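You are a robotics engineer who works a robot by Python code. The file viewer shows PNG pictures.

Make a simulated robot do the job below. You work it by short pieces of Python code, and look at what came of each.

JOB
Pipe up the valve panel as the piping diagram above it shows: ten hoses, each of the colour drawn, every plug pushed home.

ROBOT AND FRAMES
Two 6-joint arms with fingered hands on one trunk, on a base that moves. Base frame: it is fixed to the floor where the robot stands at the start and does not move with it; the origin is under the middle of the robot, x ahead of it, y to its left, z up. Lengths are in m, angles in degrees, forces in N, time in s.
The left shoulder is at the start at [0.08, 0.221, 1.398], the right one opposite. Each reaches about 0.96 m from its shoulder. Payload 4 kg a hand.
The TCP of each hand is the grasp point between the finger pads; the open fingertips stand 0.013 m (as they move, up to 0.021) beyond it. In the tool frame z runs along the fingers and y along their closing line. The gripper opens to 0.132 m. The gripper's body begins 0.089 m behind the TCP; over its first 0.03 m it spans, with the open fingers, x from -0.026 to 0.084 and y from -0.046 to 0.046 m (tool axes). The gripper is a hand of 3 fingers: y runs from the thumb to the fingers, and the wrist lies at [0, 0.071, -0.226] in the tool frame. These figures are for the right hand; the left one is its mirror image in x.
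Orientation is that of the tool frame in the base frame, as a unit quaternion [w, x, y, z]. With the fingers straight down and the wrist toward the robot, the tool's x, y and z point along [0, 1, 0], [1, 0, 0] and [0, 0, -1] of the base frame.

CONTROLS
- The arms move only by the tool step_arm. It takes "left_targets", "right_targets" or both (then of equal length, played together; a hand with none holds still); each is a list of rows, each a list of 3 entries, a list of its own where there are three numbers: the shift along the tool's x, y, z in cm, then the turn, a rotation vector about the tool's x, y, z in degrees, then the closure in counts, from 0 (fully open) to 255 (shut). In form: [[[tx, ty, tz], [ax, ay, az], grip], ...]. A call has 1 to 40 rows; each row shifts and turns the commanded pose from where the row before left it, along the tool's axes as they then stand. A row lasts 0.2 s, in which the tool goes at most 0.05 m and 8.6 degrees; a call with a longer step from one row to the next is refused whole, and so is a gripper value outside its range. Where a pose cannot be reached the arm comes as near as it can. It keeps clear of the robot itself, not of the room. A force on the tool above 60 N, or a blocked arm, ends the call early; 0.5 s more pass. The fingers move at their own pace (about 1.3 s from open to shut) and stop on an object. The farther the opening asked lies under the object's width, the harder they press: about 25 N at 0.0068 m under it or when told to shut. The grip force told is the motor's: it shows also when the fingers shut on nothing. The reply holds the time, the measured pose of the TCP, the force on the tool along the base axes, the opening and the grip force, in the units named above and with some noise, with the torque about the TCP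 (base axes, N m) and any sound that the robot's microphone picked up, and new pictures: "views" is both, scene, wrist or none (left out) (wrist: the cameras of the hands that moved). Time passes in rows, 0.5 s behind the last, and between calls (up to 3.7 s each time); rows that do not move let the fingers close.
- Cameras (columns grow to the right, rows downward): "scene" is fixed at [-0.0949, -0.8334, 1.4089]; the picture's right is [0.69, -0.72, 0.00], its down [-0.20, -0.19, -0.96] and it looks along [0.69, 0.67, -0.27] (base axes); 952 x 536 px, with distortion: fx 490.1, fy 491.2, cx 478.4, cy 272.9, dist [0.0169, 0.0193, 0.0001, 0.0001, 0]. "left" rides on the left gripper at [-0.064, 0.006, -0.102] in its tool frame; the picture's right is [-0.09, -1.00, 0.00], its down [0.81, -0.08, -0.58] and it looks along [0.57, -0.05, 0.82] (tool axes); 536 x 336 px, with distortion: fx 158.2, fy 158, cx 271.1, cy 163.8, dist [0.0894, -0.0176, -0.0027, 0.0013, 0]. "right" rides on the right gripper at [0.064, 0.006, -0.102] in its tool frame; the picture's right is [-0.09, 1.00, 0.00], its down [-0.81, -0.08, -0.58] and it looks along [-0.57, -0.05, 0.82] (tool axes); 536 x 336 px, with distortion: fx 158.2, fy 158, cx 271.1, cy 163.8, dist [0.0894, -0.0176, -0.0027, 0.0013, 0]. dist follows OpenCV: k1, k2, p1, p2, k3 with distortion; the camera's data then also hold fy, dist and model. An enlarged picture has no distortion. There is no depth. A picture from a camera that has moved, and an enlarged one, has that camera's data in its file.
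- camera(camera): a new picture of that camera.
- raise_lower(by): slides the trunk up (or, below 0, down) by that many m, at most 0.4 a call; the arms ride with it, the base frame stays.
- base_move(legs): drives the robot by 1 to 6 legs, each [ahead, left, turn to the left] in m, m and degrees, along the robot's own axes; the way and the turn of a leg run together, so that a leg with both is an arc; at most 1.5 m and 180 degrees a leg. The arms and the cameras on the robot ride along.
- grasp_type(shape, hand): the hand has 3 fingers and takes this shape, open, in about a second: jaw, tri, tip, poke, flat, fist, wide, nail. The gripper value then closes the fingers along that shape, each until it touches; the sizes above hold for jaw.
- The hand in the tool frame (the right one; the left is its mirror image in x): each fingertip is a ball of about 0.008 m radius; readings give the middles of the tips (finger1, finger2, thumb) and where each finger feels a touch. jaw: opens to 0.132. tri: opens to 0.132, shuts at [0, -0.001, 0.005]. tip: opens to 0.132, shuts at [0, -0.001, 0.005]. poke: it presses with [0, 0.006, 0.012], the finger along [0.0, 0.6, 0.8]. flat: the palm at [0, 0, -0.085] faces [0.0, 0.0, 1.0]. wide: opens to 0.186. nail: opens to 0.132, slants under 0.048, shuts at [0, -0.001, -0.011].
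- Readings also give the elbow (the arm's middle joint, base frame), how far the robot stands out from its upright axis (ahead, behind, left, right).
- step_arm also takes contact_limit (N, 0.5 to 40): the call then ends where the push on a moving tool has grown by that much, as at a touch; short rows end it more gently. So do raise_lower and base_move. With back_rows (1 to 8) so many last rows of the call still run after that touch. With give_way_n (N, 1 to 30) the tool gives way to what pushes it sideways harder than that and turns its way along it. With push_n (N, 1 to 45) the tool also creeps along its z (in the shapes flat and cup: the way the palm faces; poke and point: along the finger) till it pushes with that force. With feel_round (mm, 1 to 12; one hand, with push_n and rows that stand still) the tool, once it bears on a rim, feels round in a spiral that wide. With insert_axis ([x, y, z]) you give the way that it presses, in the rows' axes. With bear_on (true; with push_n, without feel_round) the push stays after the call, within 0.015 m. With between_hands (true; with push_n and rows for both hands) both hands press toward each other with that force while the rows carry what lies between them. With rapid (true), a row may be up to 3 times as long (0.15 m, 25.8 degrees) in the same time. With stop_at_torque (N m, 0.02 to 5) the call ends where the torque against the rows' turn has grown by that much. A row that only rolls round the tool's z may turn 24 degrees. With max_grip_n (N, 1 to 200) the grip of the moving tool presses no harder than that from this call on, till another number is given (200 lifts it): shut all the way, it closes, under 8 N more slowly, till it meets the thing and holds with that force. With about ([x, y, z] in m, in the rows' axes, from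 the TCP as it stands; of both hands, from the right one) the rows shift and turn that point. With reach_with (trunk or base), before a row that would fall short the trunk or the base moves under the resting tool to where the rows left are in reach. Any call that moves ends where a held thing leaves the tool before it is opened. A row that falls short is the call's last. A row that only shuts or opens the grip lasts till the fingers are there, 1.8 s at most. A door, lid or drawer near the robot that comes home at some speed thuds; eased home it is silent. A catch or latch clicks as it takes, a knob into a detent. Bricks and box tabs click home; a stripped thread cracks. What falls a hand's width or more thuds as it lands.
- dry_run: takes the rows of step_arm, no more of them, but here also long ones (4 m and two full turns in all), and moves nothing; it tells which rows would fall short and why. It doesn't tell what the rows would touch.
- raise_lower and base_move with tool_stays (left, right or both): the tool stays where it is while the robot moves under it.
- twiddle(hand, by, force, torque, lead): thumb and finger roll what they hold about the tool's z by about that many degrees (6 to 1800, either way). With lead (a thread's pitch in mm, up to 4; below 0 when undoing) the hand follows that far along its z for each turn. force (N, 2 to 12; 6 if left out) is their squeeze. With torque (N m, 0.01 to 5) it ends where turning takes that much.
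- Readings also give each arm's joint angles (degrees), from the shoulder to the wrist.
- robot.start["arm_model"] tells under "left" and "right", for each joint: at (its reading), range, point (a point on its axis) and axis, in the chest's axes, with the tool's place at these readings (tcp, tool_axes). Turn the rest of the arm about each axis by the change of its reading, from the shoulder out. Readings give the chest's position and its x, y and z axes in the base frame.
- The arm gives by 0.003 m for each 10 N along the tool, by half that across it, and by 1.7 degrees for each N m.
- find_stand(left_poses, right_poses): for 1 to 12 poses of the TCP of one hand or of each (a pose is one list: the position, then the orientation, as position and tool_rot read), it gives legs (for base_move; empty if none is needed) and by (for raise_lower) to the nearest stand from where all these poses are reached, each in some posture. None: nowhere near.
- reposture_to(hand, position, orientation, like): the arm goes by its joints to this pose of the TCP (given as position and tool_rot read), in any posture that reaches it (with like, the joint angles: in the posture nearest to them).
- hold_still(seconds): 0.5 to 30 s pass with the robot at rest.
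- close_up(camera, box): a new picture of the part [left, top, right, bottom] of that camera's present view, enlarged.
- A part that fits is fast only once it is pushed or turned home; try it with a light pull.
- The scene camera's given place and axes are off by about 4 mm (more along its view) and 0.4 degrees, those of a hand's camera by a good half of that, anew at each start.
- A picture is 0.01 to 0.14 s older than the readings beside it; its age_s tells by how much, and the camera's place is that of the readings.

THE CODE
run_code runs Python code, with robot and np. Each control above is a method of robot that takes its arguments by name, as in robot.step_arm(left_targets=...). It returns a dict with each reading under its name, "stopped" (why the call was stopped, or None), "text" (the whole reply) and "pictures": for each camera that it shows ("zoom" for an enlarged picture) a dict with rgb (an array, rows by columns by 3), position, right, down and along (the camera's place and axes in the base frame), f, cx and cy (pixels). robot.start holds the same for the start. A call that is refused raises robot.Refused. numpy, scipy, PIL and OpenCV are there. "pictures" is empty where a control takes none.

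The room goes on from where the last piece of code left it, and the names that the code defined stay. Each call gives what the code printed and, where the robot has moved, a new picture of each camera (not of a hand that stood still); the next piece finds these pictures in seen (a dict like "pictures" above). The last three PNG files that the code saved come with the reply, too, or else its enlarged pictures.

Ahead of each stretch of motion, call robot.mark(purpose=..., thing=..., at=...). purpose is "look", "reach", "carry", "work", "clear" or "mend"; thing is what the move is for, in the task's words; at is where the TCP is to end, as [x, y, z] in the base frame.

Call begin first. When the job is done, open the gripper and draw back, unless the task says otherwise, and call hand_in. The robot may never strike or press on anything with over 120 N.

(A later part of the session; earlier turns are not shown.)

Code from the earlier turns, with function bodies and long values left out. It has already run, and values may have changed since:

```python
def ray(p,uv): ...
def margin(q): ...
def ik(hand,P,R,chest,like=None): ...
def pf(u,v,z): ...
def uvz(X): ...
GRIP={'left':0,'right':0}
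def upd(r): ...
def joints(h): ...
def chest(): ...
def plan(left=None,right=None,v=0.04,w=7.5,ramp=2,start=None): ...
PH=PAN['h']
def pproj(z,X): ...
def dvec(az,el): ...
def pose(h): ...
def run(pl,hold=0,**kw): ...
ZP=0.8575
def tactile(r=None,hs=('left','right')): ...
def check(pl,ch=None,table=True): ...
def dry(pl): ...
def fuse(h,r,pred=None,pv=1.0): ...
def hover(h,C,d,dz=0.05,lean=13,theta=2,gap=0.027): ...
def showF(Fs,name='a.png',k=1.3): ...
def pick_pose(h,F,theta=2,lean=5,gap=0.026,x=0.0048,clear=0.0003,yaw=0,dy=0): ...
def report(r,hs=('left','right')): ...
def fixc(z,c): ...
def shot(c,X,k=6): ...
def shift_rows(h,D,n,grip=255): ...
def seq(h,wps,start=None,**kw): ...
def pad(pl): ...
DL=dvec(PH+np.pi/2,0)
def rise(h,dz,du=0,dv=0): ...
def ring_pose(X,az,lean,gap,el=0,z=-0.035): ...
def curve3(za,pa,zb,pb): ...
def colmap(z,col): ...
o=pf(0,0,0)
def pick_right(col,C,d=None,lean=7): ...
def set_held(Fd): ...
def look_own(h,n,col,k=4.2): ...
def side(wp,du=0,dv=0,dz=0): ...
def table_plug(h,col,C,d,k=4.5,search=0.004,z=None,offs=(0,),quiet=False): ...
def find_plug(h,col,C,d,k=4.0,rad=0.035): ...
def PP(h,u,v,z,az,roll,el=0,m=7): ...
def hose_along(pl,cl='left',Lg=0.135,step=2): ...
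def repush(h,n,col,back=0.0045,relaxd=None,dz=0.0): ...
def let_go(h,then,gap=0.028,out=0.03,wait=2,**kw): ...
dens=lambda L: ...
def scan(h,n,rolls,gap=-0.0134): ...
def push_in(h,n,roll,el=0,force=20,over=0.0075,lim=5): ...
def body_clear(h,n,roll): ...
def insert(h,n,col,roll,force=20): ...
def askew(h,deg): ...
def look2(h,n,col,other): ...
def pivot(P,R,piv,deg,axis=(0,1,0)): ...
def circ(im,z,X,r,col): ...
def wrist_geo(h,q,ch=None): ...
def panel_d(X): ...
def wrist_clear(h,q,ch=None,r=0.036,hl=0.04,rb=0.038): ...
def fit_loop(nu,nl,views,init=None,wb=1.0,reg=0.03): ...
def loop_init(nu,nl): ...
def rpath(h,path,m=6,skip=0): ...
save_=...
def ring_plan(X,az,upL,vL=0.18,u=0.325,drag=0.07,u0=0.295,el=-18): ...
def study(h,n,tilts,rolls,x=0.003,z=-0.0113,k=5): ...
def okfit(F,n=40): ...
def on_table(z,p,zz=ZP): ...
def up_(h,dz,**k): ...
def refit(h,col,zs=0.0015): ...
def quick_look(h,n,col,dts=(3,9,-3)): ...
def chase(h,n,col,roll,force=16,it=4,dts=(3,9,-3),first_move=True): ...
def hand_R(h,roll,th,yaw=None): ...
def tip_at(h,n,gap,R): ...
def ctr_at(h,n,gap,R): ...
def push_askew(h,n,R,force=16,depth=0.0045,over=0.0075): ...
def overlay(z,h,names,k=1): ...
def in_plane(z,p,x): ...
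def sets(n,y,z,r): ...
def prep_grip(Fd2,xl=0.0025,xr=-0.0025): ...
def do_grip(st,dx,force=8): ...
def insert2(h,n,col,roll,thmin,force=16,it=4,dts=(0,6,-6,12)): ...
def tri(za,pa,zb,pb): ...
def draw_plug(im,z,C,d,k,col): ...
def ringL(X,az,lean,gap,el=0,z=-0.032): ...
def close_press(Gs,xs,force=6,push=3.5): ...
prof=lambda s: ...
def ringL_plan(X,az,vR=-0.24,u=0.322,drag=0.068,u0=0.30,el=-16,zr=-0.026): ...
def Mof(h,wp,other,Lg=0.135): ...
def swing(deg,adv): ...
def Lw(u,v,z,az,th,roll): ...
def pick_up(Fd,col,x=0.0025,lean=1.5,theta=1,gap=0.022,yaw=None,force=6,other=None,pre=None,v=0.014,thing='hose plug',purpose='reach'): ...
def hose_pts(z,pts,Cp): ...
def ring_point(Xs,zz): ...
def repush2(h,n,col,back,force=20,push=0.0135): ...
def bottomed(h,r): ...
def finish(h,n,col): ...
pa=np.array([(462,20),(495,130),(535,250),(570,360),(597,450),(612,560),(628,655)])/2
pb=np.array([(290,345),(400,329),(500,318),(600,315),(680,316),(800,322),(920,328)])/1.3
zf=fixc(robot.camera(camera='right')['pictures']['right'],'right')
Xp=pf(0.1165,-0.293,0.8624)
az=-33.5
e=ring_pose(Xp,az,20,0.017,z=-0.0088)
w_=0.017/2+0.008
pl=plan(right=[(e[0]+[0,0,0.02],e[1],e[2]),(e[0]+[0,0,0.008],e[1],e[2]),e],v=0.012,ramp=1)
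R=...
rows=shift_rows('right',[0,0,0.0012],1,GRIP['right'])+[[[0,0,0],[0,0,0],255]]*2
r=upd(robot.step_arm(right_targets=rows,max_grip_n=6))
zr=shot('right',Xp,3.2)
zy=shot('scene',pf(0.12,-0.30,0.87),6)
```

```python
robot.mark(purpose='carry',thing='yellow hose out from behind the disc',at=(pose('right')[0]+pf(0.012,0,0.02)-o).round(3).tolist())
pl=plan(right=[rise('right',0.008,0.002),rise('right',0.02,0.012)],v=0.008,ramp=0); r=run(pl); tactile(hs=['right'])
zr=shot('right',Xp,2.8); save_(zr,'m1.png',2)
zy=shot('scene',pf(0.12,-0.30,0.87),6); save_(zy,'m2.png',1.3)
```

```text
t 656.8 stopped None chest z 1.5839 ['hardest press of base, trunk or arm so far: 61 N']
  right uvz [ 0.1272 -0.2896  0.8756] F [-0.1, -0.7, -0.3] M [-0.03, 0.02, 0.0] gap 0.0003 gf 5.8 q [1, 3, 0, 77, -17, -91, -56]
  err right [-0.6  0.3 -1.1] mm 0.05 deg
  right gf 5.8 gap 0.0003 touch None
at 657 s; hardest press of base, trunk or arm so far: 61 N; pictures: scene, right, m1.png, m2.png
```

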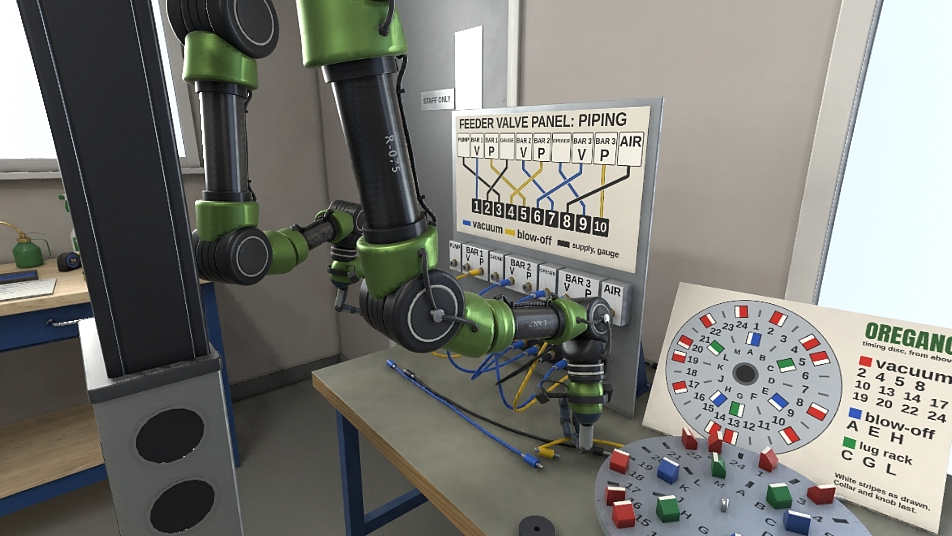

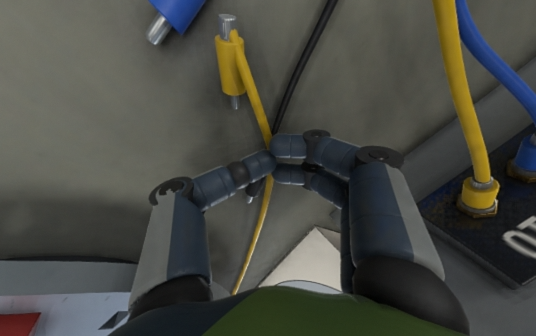

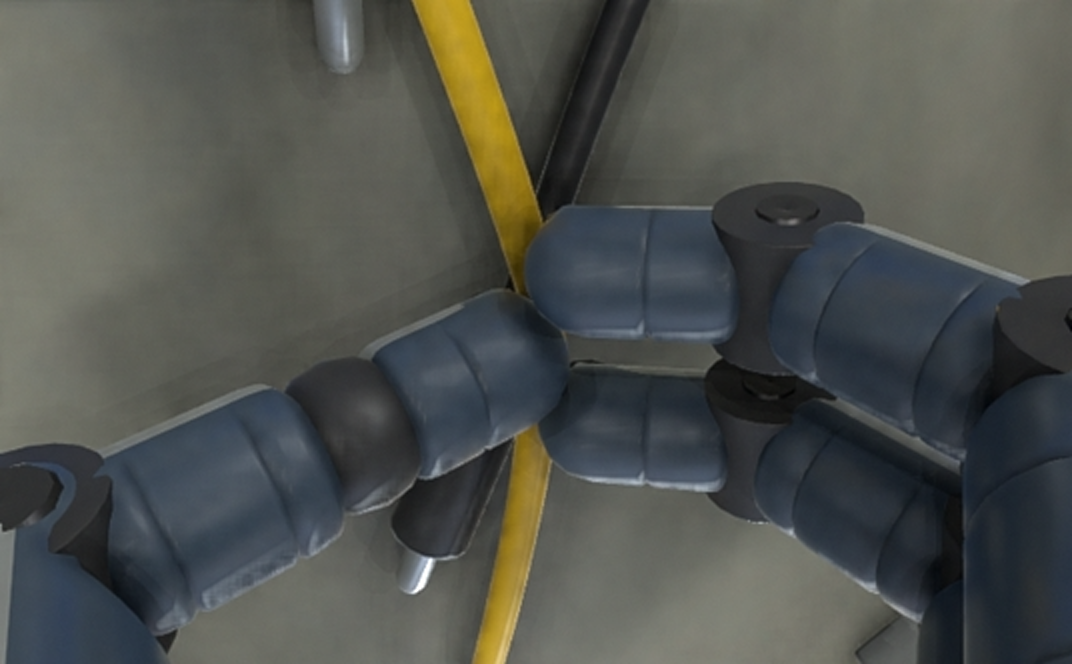

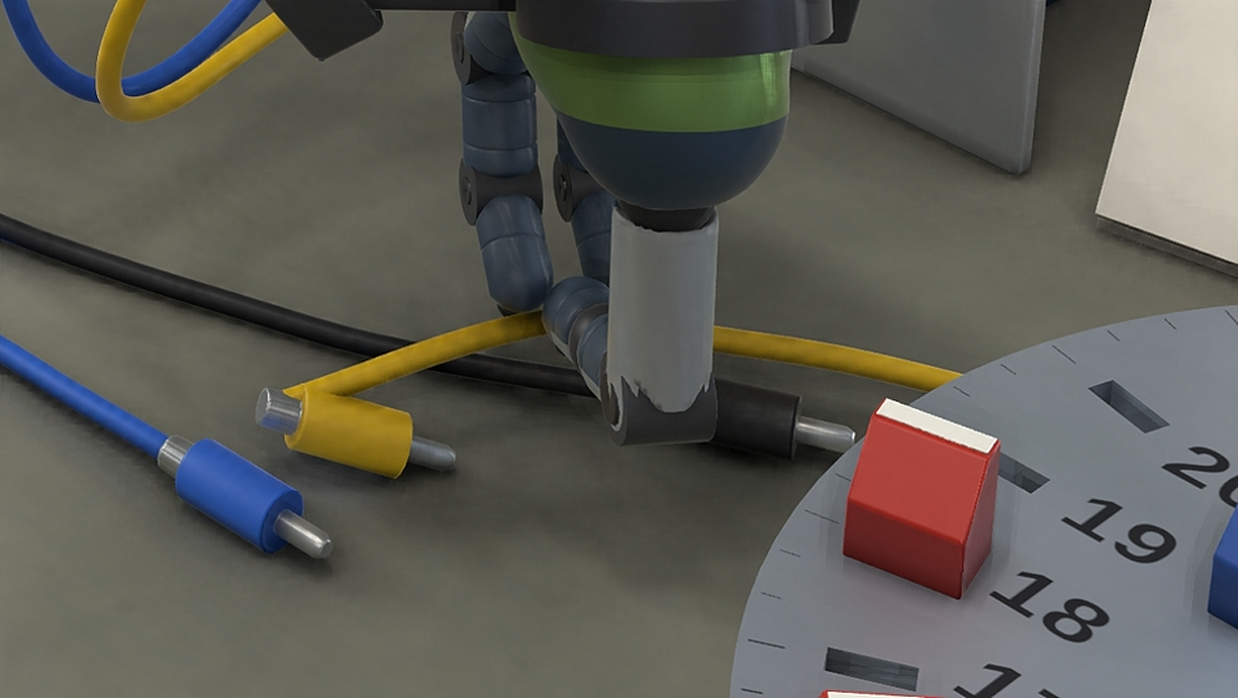

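```python
def rp(u,v,z,az,lean,el=0): w=ring_pose(pf(u,v,z),az,lean,0,el=el,z=-0.006); return (w[0],w[1],255)
wr=[rp(0.145,-0.30,0.92,-36,24),rp(0.195,-0.30,0.952,-40,26),rp(0.275,-0.265,0.958,-52,26),rp(0.335,-0.17,0.955,-72,25),rp(0.35,-0.02,0.955,-86,23),rp(0.345,0.165,0.953,-90,21)]
pr=rpath('right',seq('right',wr,v=0.024),m=5)
HL=hover('left',pf(0.30,0.36,ZP),DL,dz=0.125,lean=20,gap=0.03)
pL=rpath('left',seq('left',[HL],v=0.012),m=5); n=len(pr)-len(pL); pL=[pL[0]]*max(0,min(n,12))+pL
pl=pad({'right':pr,'left':pL}); check(pl); print(dry(pl))
```

```text
right rows 29 min margin 12 at 16 jump 12 end q [-70.  17.   0.  71.  18. -94.  71.] clear [(15.1, 'loopAIR', 'wrist', 0), (22.6, 'loopB3P', 'rk', 5), (24.1, 'table', 'ttip', 0), (31.9, 'disc', 'tk', 3)]
left rows 29 min margin 5 at 19 jump 1 end q [  43.  -15.    0.  112.  -16. -110.  -46.] clear [(101.8, 'loopB1P', 'rk', 0), (133.2, 'table', 'ttip', 20), (185.8, 'sPUMP', 'fk', 0), (188.9, 'pB1P', 'rk', 0)]
hands apart 0.042
True
at 657 s; hardest press of base, trunk or arm so far: 61 N; pictures: scene
```

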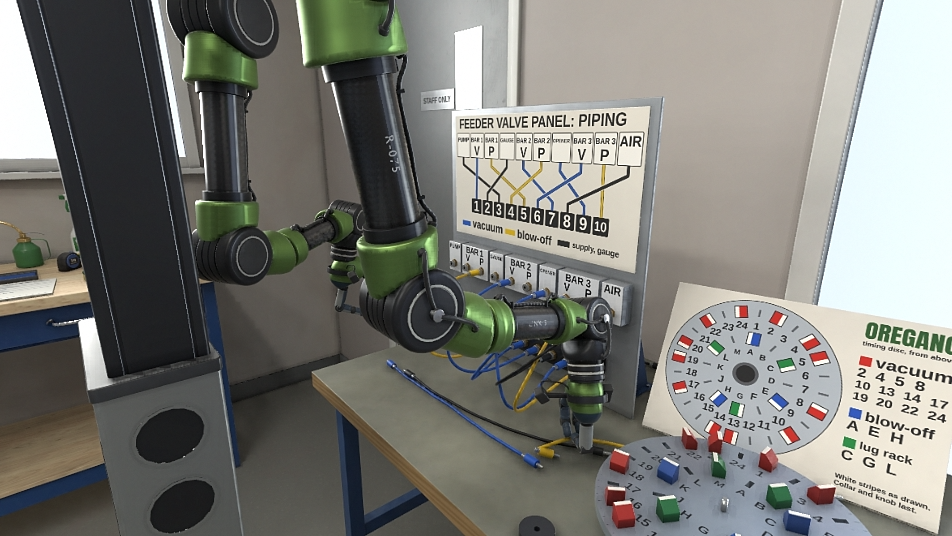

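```python
robot.mark(purpose='carry',thing='yellow hose out to the front strip',at=pr[-1][0].round(3).tolist())
r=run(pl)
zs=shot('scene',pf(0.22,-0.02,0.90),2.2); save_(zs,'m1.png',1.3)
zl=shot('left',pf(0.345,0.22,0.90),2.2); save_(zl,'m2.png',2)
```

```text
t 663.2 stopped None chest z 1.5833 ['hardest press of base, trunk or arm so far: 61 N']
  right uvz [0.3416 0.1662 0.9461] F [-0.3, -0.9, -0.6] M [0.02, 0.0, 0.01] gap 0.0003 gf 5.9 q [-71, 17, 0, 71, 18, -94, 71]
  left uvz [0.3005 0.3559 0.9826] F [0.8, 0.2, -0.5] M [0.0, 0.0, 0.01] gap 0.0295 gf 0.0 q [44, -15, 0, 113, -16, -110, -46]
  err right [ 1.4  1.  -1.3] mm 0.37 deg
  err left [-0.6 -0.   0.1] mm 0.18 deg
at 664 s; hardest press of base, trunk or arm so far: 61 N; pictures: scene, right, left, m1.png, m2.png
```

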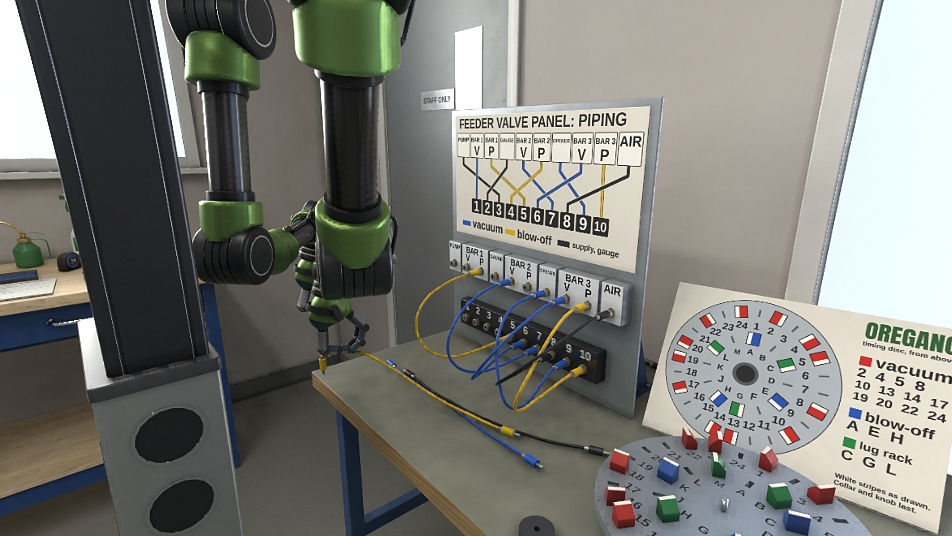

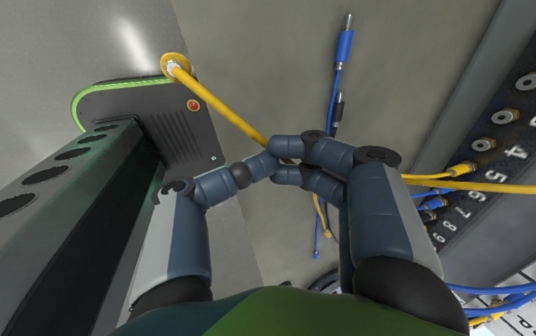

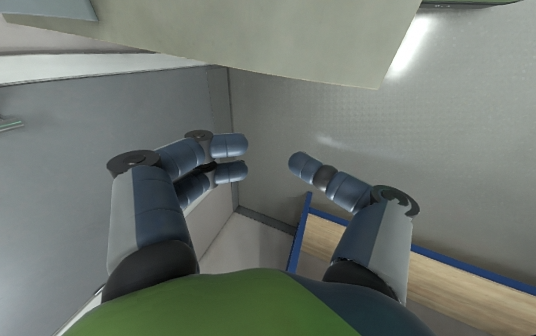

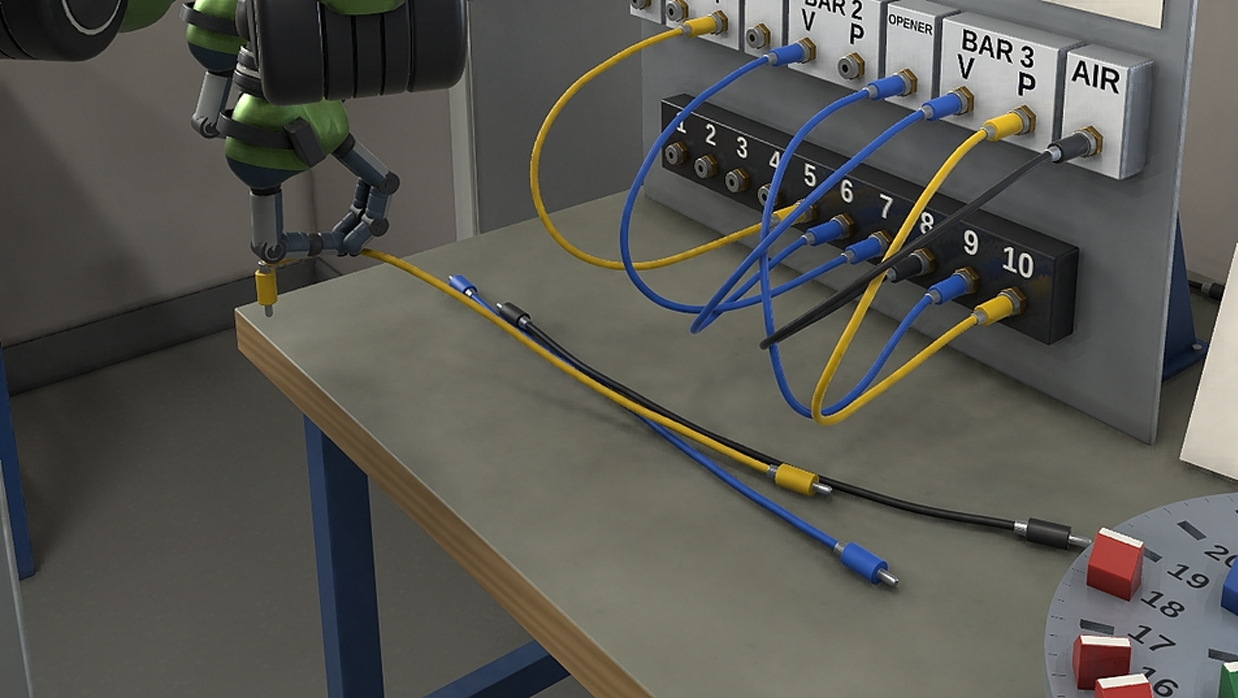

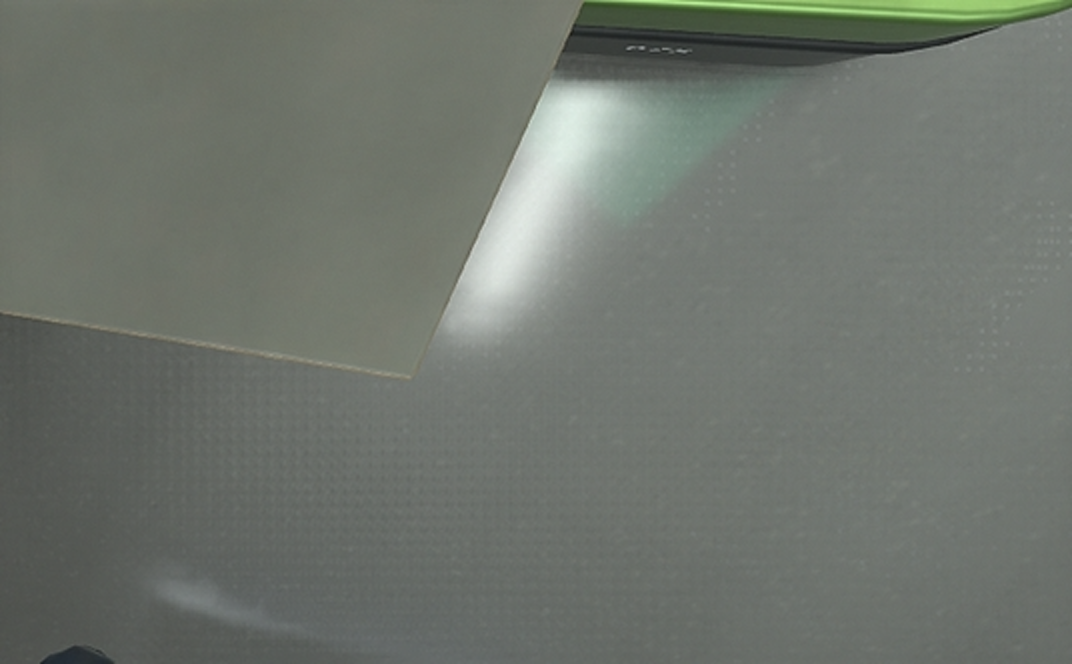

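```python
zf=fixc(robot.camera(camera='right')['pictures']['right'],'right')
Hn,err,_=tri(zf,(171,68),zs,np.array((265,264))/1.3); print('hinge',uvz(Hn),err)
o_,v_=ray(zs,np.array((269,317))/1.3); t=np.linalg.lstsq(v_[:2,None],(Hn-o_)[:2],rcond=None)[0][0]; print('tip',uvz(o_+v_*t))
print('far plug',[uvz(on_table(zs,np.array(p)/1.3)) for p in[(772,470),(797,480),(830,490)]])
print('B3',[uvz(on_table(zs,np.array(p)/1.3)) for p in[(460,286),(863,564)]],'K1',[uvz(on_table(zs,np.array(p)/1.3)) for p in[(512,314),(1048,533)]])
P,R=pose('right'); Ht=R.T@(Hn-P); print(Ht)
```

```text
hinge [0.3861 0.2239 0.9298] 0.0031709081979428245
tip [0.3853 0.2236 0.8839]
far plug [array([ 0.1917, -0.159 ,  0.8575]), array([ 0.1866, -0.1785,  0.8575]), array([ 0.1775, -0.2009,  0.8575])]
B3 [array([0.2144, 0.2237, 0.8575]), array([ 0.2159, -0.2694,  0.8575])] K1 [array([0.2072, 0.1497, 0.8575]), array([ 0.1033, -0.3224,  0.8575])]
[ 0.0576 -0.0475 -0.001 ]
at 664 s; hardest press of base, trunk or arm so far: 61 N; pictures: none, as the robot has not moved
```

```python
wr=[rp(0.312,0.19,0.94,-90,20),rp(0.293,0.198,0.923,-90,19),rp(0.289,0.181,0.908,-90,18),rp(0.287,0.161,0.888,-90,16),rp(0.287,0.148,0.872,-90,15)]
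pr=rpath('right',seq('right',wr,v=0.014,ramp=1),m=5); pl={'right':pr}; check({'right':pr,'left':[pose('left')+(0,)]*len(pr)})
if dry(pl):
    robot.mark(purpose='carry',thing='yellow hose out to the front strip',at=pr[-1][0].round(3).tolist())
    r=run(pl)
    zs=shot('scene',pf(0.26,0.08,0.88),3); save_(zs,'m1.png',1.3)
```

```text
right rows 12 min margin 21 at 0 jump 5 end q [-60.  26.   0.  43.  22. -82.  55.] clear [(16.0, 'table', 'ttip', 12), (48.6, 'loopB1P', 'fk', 10), (132.6, 'loopB2V', 'wrist', 12), (182.6, 'pB1P', 'wrist', 12)]
left rows 12 min margin 5 at 0 jump 1 end q [  43.  -15.    0.  112.  -16. -110.  -45.] clear [(135.3, 'table', 'ttip', 0), (198.4, 'loopB1P', 'cam', 0), (265.0, 'sPUMP', 'rk', 0), (272.1, 'upblock', 'rk', 0)]
hands apart 0.019
t 667.8 stopped None chest z 1.5833 ['hardest press of base, trunk or arm so far: 61 N']
  right uvz [0.285  0.1484 0.8668] F [0.5, 0.3, -0.1] M [0.03, 0.02, -0.02] gap 0.0003 gf 6.0 q [-61, 25, 0, 44, 22, -82, 55]
  err right [0.5 0.4 0.6] mm 0.31 deg
at 669 s; hardest press of base, trunk or arm so far: 61 N; pictures: scene, right, m1.png
```

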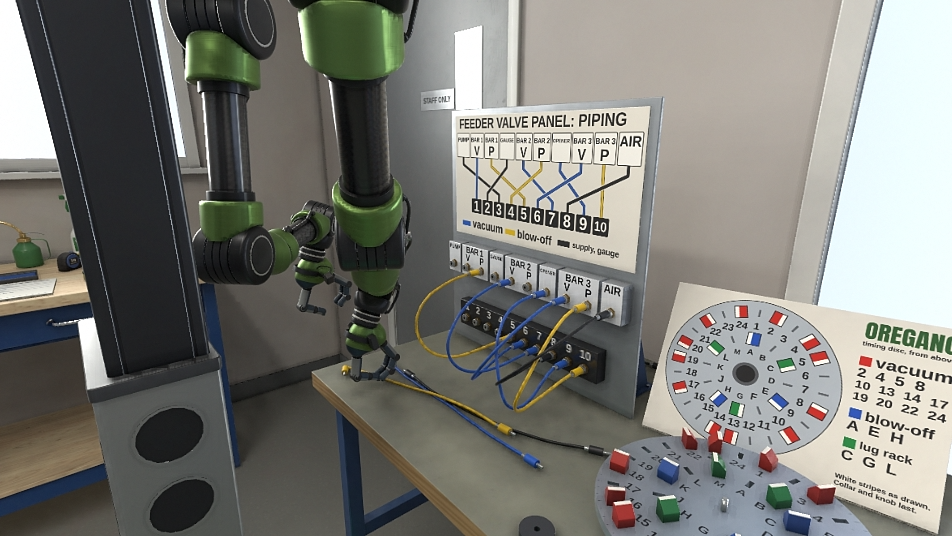

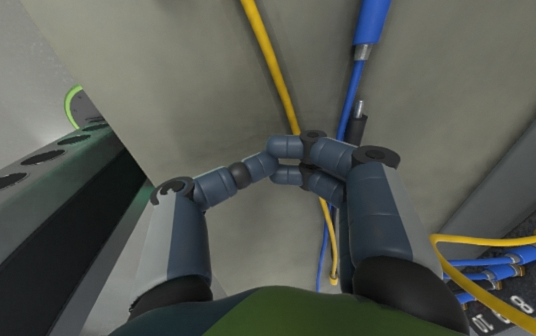

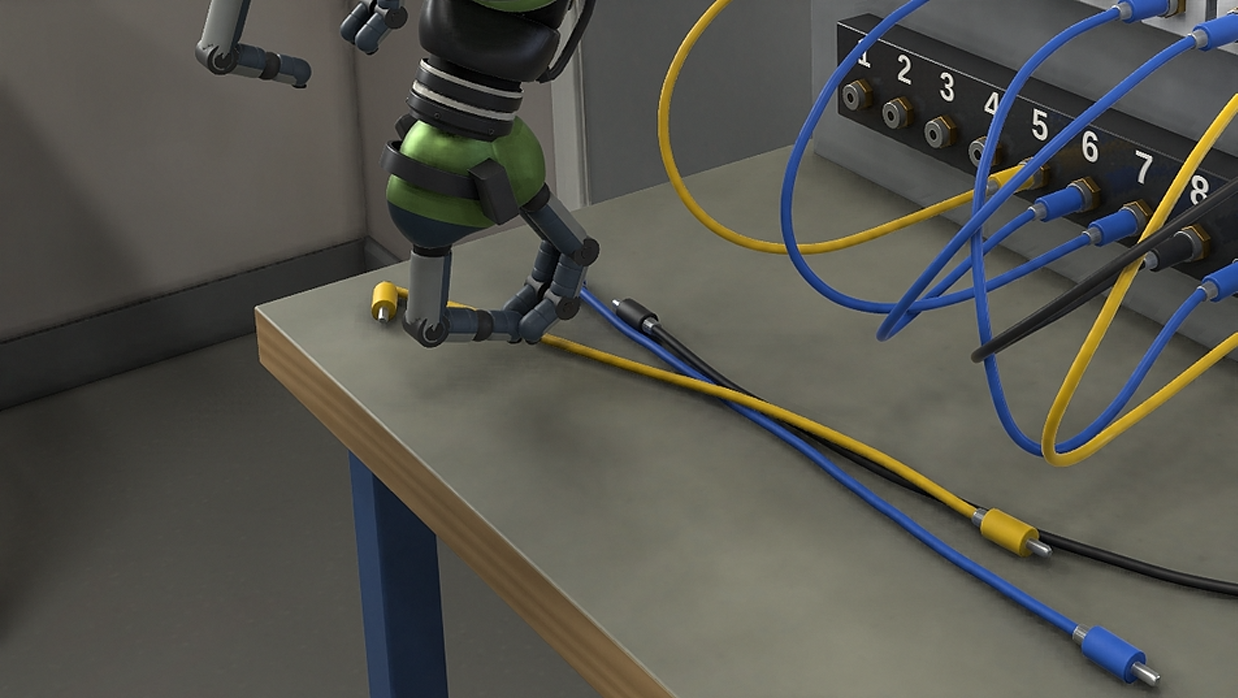

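```python
za=shot('scene',pf(0.30,0.20,0.86),6); save_(za,'m1.png',1.3)
zl=shot('left',pf(0.31,0.24,0.86),2); save_(zl,'m2.png',2)
zr=shot('right',pf(0.30,0.22,0.86),2); save_(zr,'m3.png',2)
print([uvz(on_table(zs,np.array(p)/1.3)) for p in[(387,285),(385,297),(383,320)]])
print([uvz(on_table(zs,np.array(p)/1.3,0.853)) for p in[(400,292),(455,306),(545,339),(620,363),(700,384),(800,420),(900,468),(978,514)]])
```

```text
[array([0.3064, 0.2833, 0.8575]), array([0.3146, 0.2685, 0.8575]), array([0.3289, 0.2406, 0.8575])]
[array([0.3006, 0.2776, 0.853 ]), array([0.2826, 0.2378, 0.853 ]), array([0.2607, 0.1638, 0.853 ]), array([0.2413, 0.1096, 0.853 ]), array([0.2188, 0.059 , 0.853 ]), array([ 0.1981, -0.0099,  0.853 ]), array([ 0.1864, -0.0832,  0.853 ]), array([ 0.1831, -0.1419,  0.853 ])]
at 673 s; hardest press of base, trunk or arm so far: 61 N; pictures: m1.png, m2.png, m3.png
```

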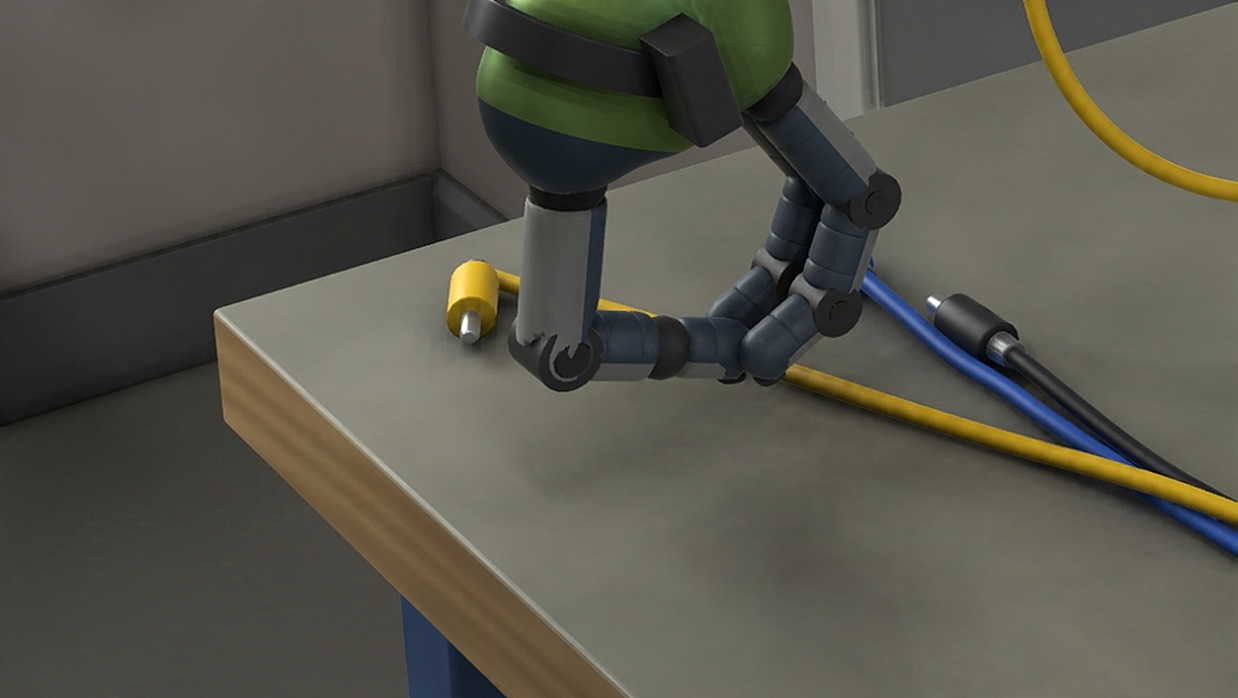

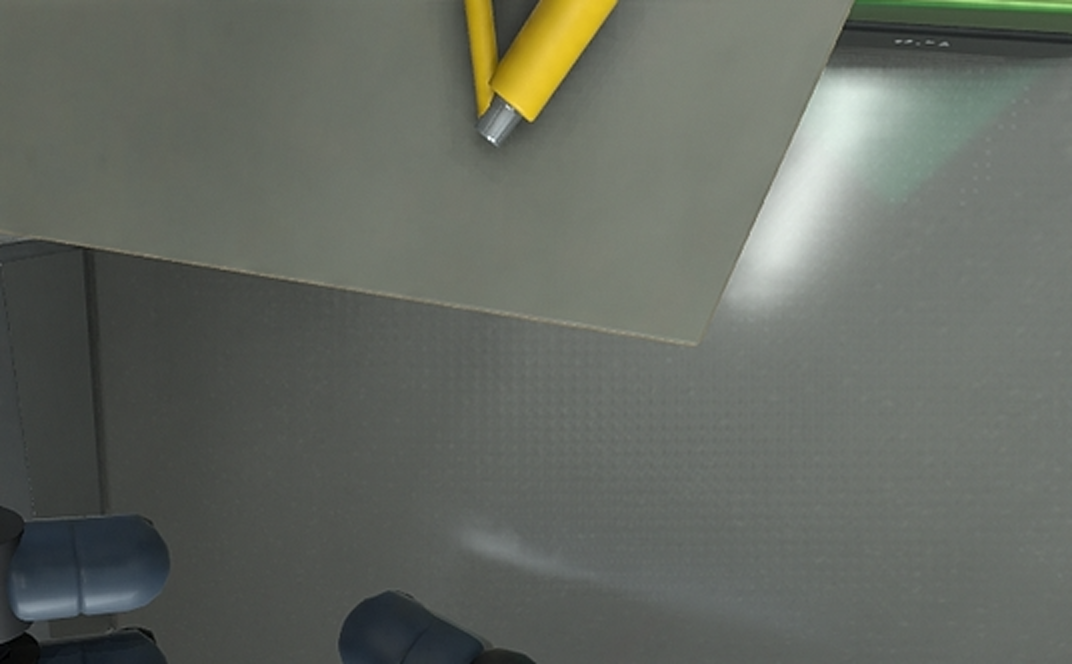

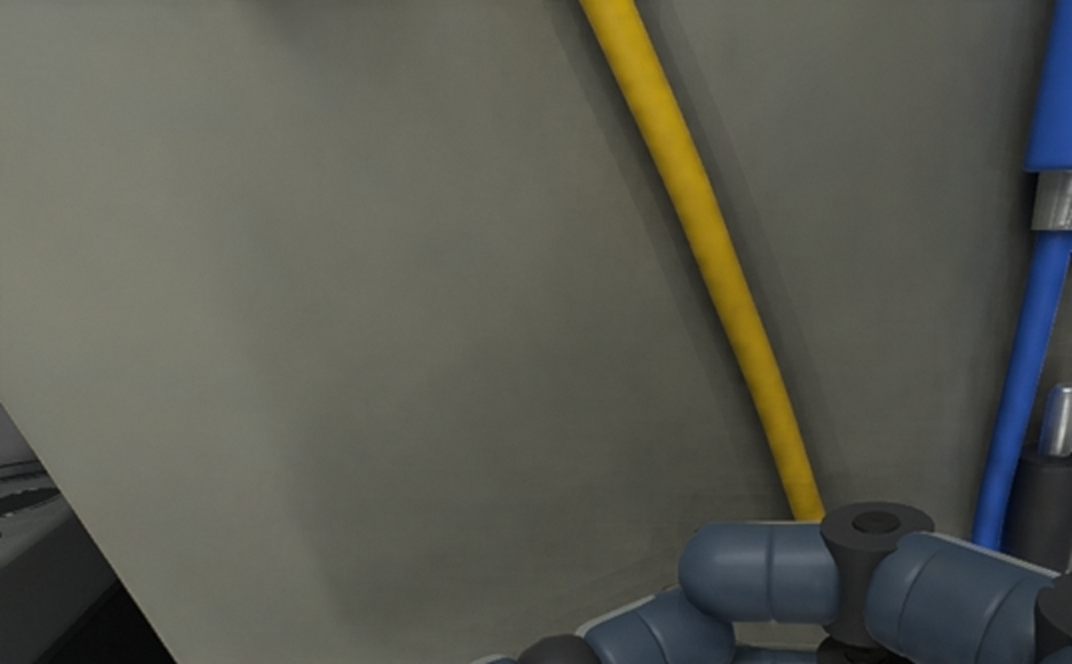

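```python
print([ (j['range']) for j in robot.start['arm_model']['left']['joints']] if 'joints' in robot.start['arm_model']['left'] else robot.start['arm_model']['left'])
Cy=pf(0.3146,0.266,ZP); q=joints('left')
for az in range(90,260,15):
    d=dvec(PH+np.radians(az),0); e=pick_pose('left',dict(C=Cy,d=d),theta=1,lean=2,gap=0.022,x=0.002); q2=ik('left',e[0],e[1],chest(),q)
    if q2 is not None: q=q2
    print(az,None if q2 is None else (q.round(0),round(margin(q))))
```

```text
{'at': [0.0, 38.81, 0.0, 43.86, 0.0, -93.9, 0.0], 'range': [[-107.0, 107.0], [-66.0, 124.0], [0.0, 0.0], [2.0, 147.0], [-164.0, 164.0], [-115.0, 115.0], [-172.0, 172.0]], 'point': [[0.0749, 0.2207, 0.104], [0.0753, 0.2207, 0.0004], [0.1461, 0.2207, -0.087], [0.3408, 0.2208, -0.2671], [0.4447, 0.2207, -0.3183], [0.6754, 0.2207, -0.3472], [0.662, 0.2207, -0.4159]], 'axis': [[-0.0034, -0.0001, 1.0], [0.0, -1.0, -0.0001], [0.0, 0.0, 0.0], [0.0, -1.0, -0.0001], [-0.9923, 0.0, 0.1242], [-0.0001, -1.0, -0.0001], [0.1913, -0.0001, 0.9815]], 'slides': [False, False, False, False, False, False, False], 'tcp': [0.7228, 0.2208, -0.5788], 'tool_axes': [[0.0001, 1.0, 0.0001], [0.8749, -0.0001, 0.4844], [0.4844, 0.0001, -0.8749]]}
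90 (array([  22.,  -10.,    0.,   84.,  -15., -109.,  -22.]), 6)
105 (array([  25.,   -9.,    0.,   83.,   -7., -112.,  -10.]), 3)
120 (array([  28.,   -8.,    0.,   83.,    1., -112.,    3.]), 3)
135 (array([  31.,   -9.,    0.,   83.,    8., -111.,   15.]), 4)
150 (array([  34.,   -9.,    0.,   84.,   16., -109.,   27.]), 6)
165 (array([  37.,  -10.,    0.,   85.,   22., -105.,   38.]), 10)
180 (array([  40.,  -12.,    0.,   86.,   28., -100.,   49.]), 15)
195 (array([ 42., -14.,   0.,  88.,  33., -93.,  60.]), 22)
210 (array([ 43., -16.,   0.,  89.,  37., -86.,  70.]), 29)
225 (array([ 44., -18.,   0.,  91.,  39., -77.,  80.]), 38)
240 (array([ 44., -21.,   0.,  93.,  40., -67.,  92.]), 45)
255 (array([ 42., -23.,   0.,  94.,  39., -56., 105.]), 43)
at 673 s; hardest press of base, trunk or arm so far: 61 N; pictures: none, as the robot has not moved
```

```python
dy_=dvec(PH+np.radians(242),0)
HR=ring_pose(pf(0.275,0.05,1.0),-60,24,0.055,el=-12,z=-0.032)
P,R=pose('right'); pr=rpath('right',seq('right',[(P+pf(0,-0.012,0.025)-o,R,255),ring_pose(pf(0.28,0.09,0.96),-76,21,0.04,el=-6,z=-0.032),HR],v=0.022),m=5)
wl=[hover('left',pf(0.305,0.345,ZP),dvec(PH+np.radians(150),0),dz=0.11,lean=14,gap=0.03),hover('left',pf(0.312,0.30,ZP),dvec(PH+np.radians(205),0),dz=0.08,lean=7,gap=0.028),hover('left',Cy,dy_,dz=0.045,lean=3,gap=0.026)]
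pL=rpath('left',seq('left',wl,v=0.025,w=8.0),m=4)
pl=pad({'right':pr,'left':pL}); check(pl)
if dry(pl):
    robot.mark(purpose='reach',thing='yellow hose, near plug',at=pL[-1][0].round(3).tolist())
    r=run(pl)
    F=find_plug('left','yellow',Cy,dy_); showF([F],'m2.png',1.6)
    zl=shot('left',Cy,2.5); save_(zl,'m1.png',2)
```

```text
right rows 22 min margin 9 at 9 jump 9 end q [ -49.    2.    0.   94.   17. -106.   20.] clear [(16.7, 'table', 'ttip', 0), (19.1, 'loopB1P', 'fk', 4), (57.8, 'loopB2V', 'fk', 9), (138.2, 'loopB3V', 'ftip', 9)]
left rows 22 min margin 4 at 1 jump 9 end q [ 43. -23.   0. 104.  37. -73. 101.] clear [(55.7, 'table', 'ttip', 22), (122.9, 'loopB1P', 'tk', 19), (226.0, 'sPUMP', 'cam', 13), (235.4, 'upblock', 'cam', 14)]
hands apart 0.075
t 679.9 stopped None chest z 1.5829 ['hardest press of base, trunk or arm so far: 61 N']
  right uvz [0.2669 0.0611 0.9723] F [-0.1, 0.2, -0.7] M [0.02, 0.0, 0.0] gap 0.0547 gf 0.1 q [-50, 1, 0, 94, 17, -106, 21]
  left uvz [0.3116 0.2687 0.9028] F [0.5, 1.2, 0.3] M [-0.03, 0.01, -0.03] gap 0.0261 gf 0.0 q [44, -23, 0, 104, 37, -74, 100]
  err right [-0.2 -0.6  0.9] mm 0.19 deg
  err left [ 1.  -0.9  0.3] mm 0.35 deg
left table plug [0.3472 0.2651 0.8575] az -107.0 moved [-2.   2.9  0. ] tool [18.3 27.1 47.6] [14] rms 0.31
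at 680 s; hardest press of base, trunk or arm so far: 61 N; pictures: scene, right, left, m2.png, m1.png
```

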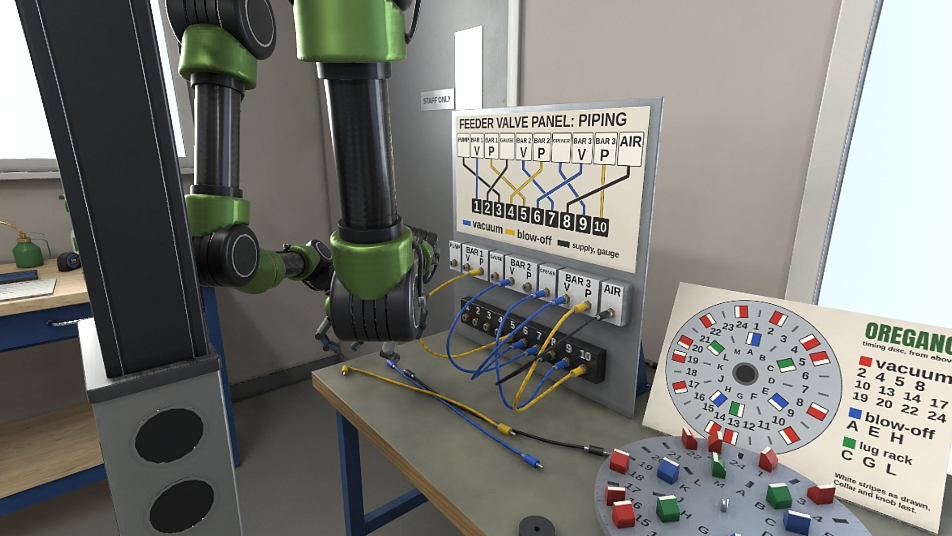

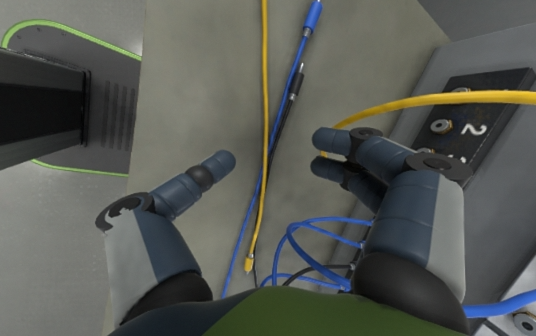

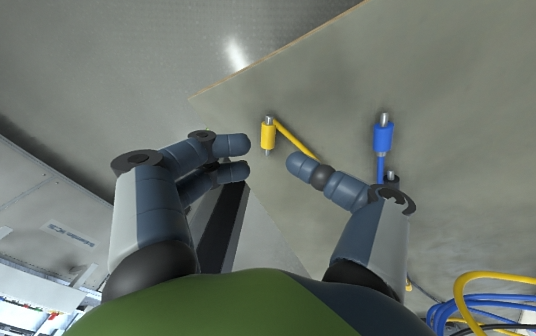

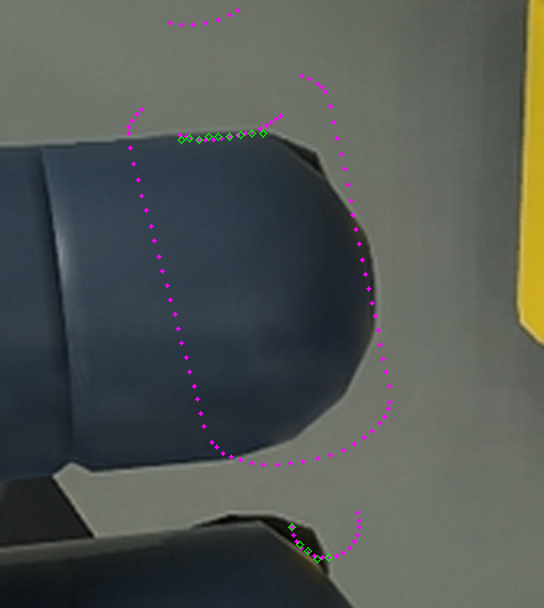

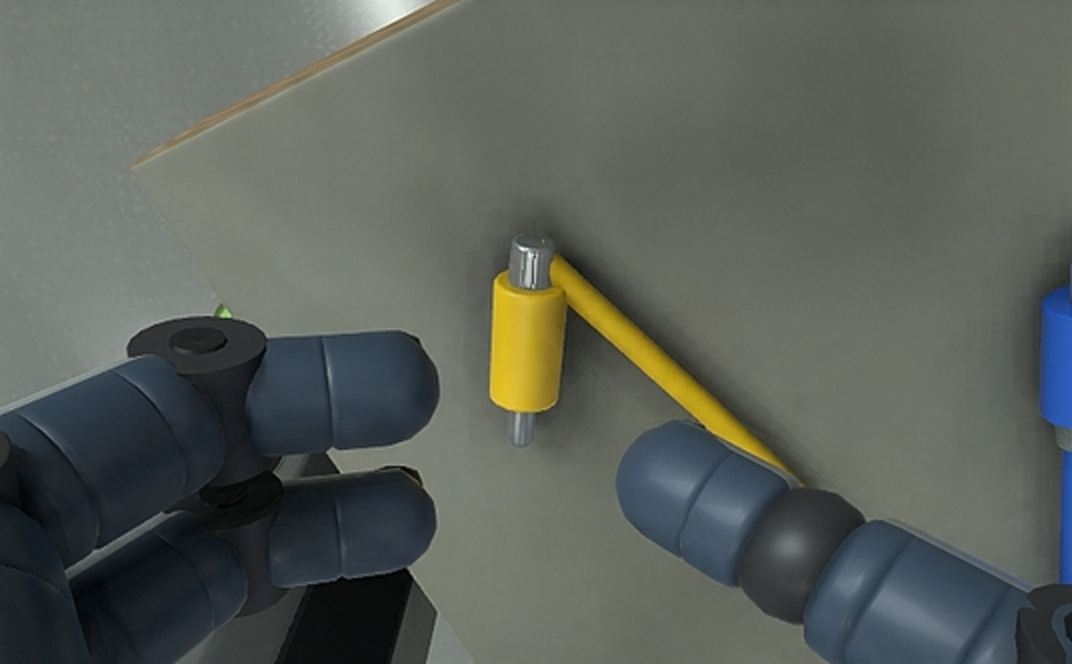

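```python
a=on_table(zl,np.array((532,250))/2); b=on_table(zl,np.array((522,440))/2); c=on_table(zl,np.array((527,340))/2); print(uvz(a),uvz(b),uvz(c))
F=table_plug('left','yellow',c,(b-a)/np.linalg.norm(b-a),search=0.003,offs=(0,-0.003,0.003)); showF([F],'m2.png',1.6)
hp=np.array([on_table(zl,np.array(p)/2,0.854) for p in[(560,270),(620,330),(700,405),(780,470)]])
e=pick_pose('left',F,theta=1,lean=1.5,gap=0.02,x=0.0,clear=0.0006)
print(((hp-e[0])@e[1]*1000).round(1))
```

```text
[0.3094 0.2806 0.8575] [0.329  0.2413 0.8575] [0.318  0.2635 0.8575]
left table plug [0.3174 0.2654 0.8575] az -124.0 moved [0.8 1.8 0. ] tool [ 3.9  1.1 45.6] [12] rms 0.37
[[-12.9  -4.7  -5.2]
 [ -2.8 -19.5  -5.4]
 [ 10.8 -41.   -5.7]
 [ 23.5 -64.1  -6.1]]
at 680 s; hardest press of base, trunk or arm so far: 61 N; pictures: m2.png
```

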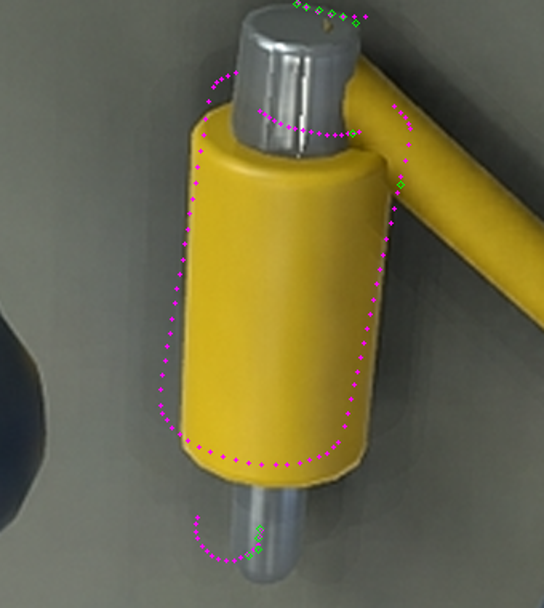

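```python
F=table_plug('left','Y',c,(b-a)/np.linalg.norm(b-a),search=0.003,offs=(0,-0.003,0.003)); showF([F],'m1.png',1.3)
if okfit(F,60):
    ok=pick_up({'left':F},'Y',x=-0.0015,lean=1.5,gap=0.0195,thing='yellow hose, near plug'); print(ok)
    zl=shot('left',F['C'],2.8); save_(zl,'m3.png',2)
```

```text
left table plug [0.318  0.2634 0.8575] az -117.3 moved [-0.1 -0.1 -0. ] tool [ 6.   0.7 45.7] [75] rms 0.19
left rows 6 min margin 41 at 0 jump 3 end q [ 45. -22.   0.  94.  41. -65.  93.] clear [(2.3, 'table', 'rtip', 5), (122.8, 'loopB1P', 'tk', 0), (244.0, 'loopB2V', 'tk', 2), (248.1, 's1', 'tk', 0)]
hands apart 0.142
t 681.4 stopped None chest z 1.5842 ['hardest press of base, trunk or arm so far: 61 N']
  left uvz [0.3188 0.2625 0.8507] F [1.3, -0.7, 9.5] M [-0.08, -0.17, -0.03] gap 0.0205 gf 0.1 q [46, -23, 0, 94, 41, -66, 91]
  err left [0.5 0.3 1.6] mm 0.51 deg
left table plug [0.3173 0.2667 0.8575] az -118.7 moved [1.1 3.2 0. ] tool [-4.4  0.8 -6.8] [41] rms 0.77
t 683.2 stopped None chest z 1.584 ['left_mean force: [-0.02, -2.16, 5.27]', 'right_mean force: [-0.12, 0.02, 0.02]', 'hardest press of base, trunk or arm so far: 61 N']
  left uvz [0.3194 0.2655 0.8516] F [-0.8, 0.0, 2.0] M [0.02, -0.02, 0.04] gap 0.0096 gf 5.6 q [46, -23, 0, 94, 41, -66, 91]
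  left gf 5.6 gap 0.0096 touch [[-0.0106, 0.0074, -0.0071], [0.0098, 0.0053, -0.0113], [0.0018, -0.0083, -0.0115]]
[[[-0.013, 0.0123, -0.0111], [0.0125, 0.0117, -0.0113], [0.0004, -0.013, -0.0123]]]
left [-2.2 -0.6 -7.2] tilt -8.1 yaw -3.3 rms 0.74 [32]
True
at 683 s; hardest press of base, trunk or arm so far: 61 N; pictures: scene, left, m1.png, m2.png, m3.png
```

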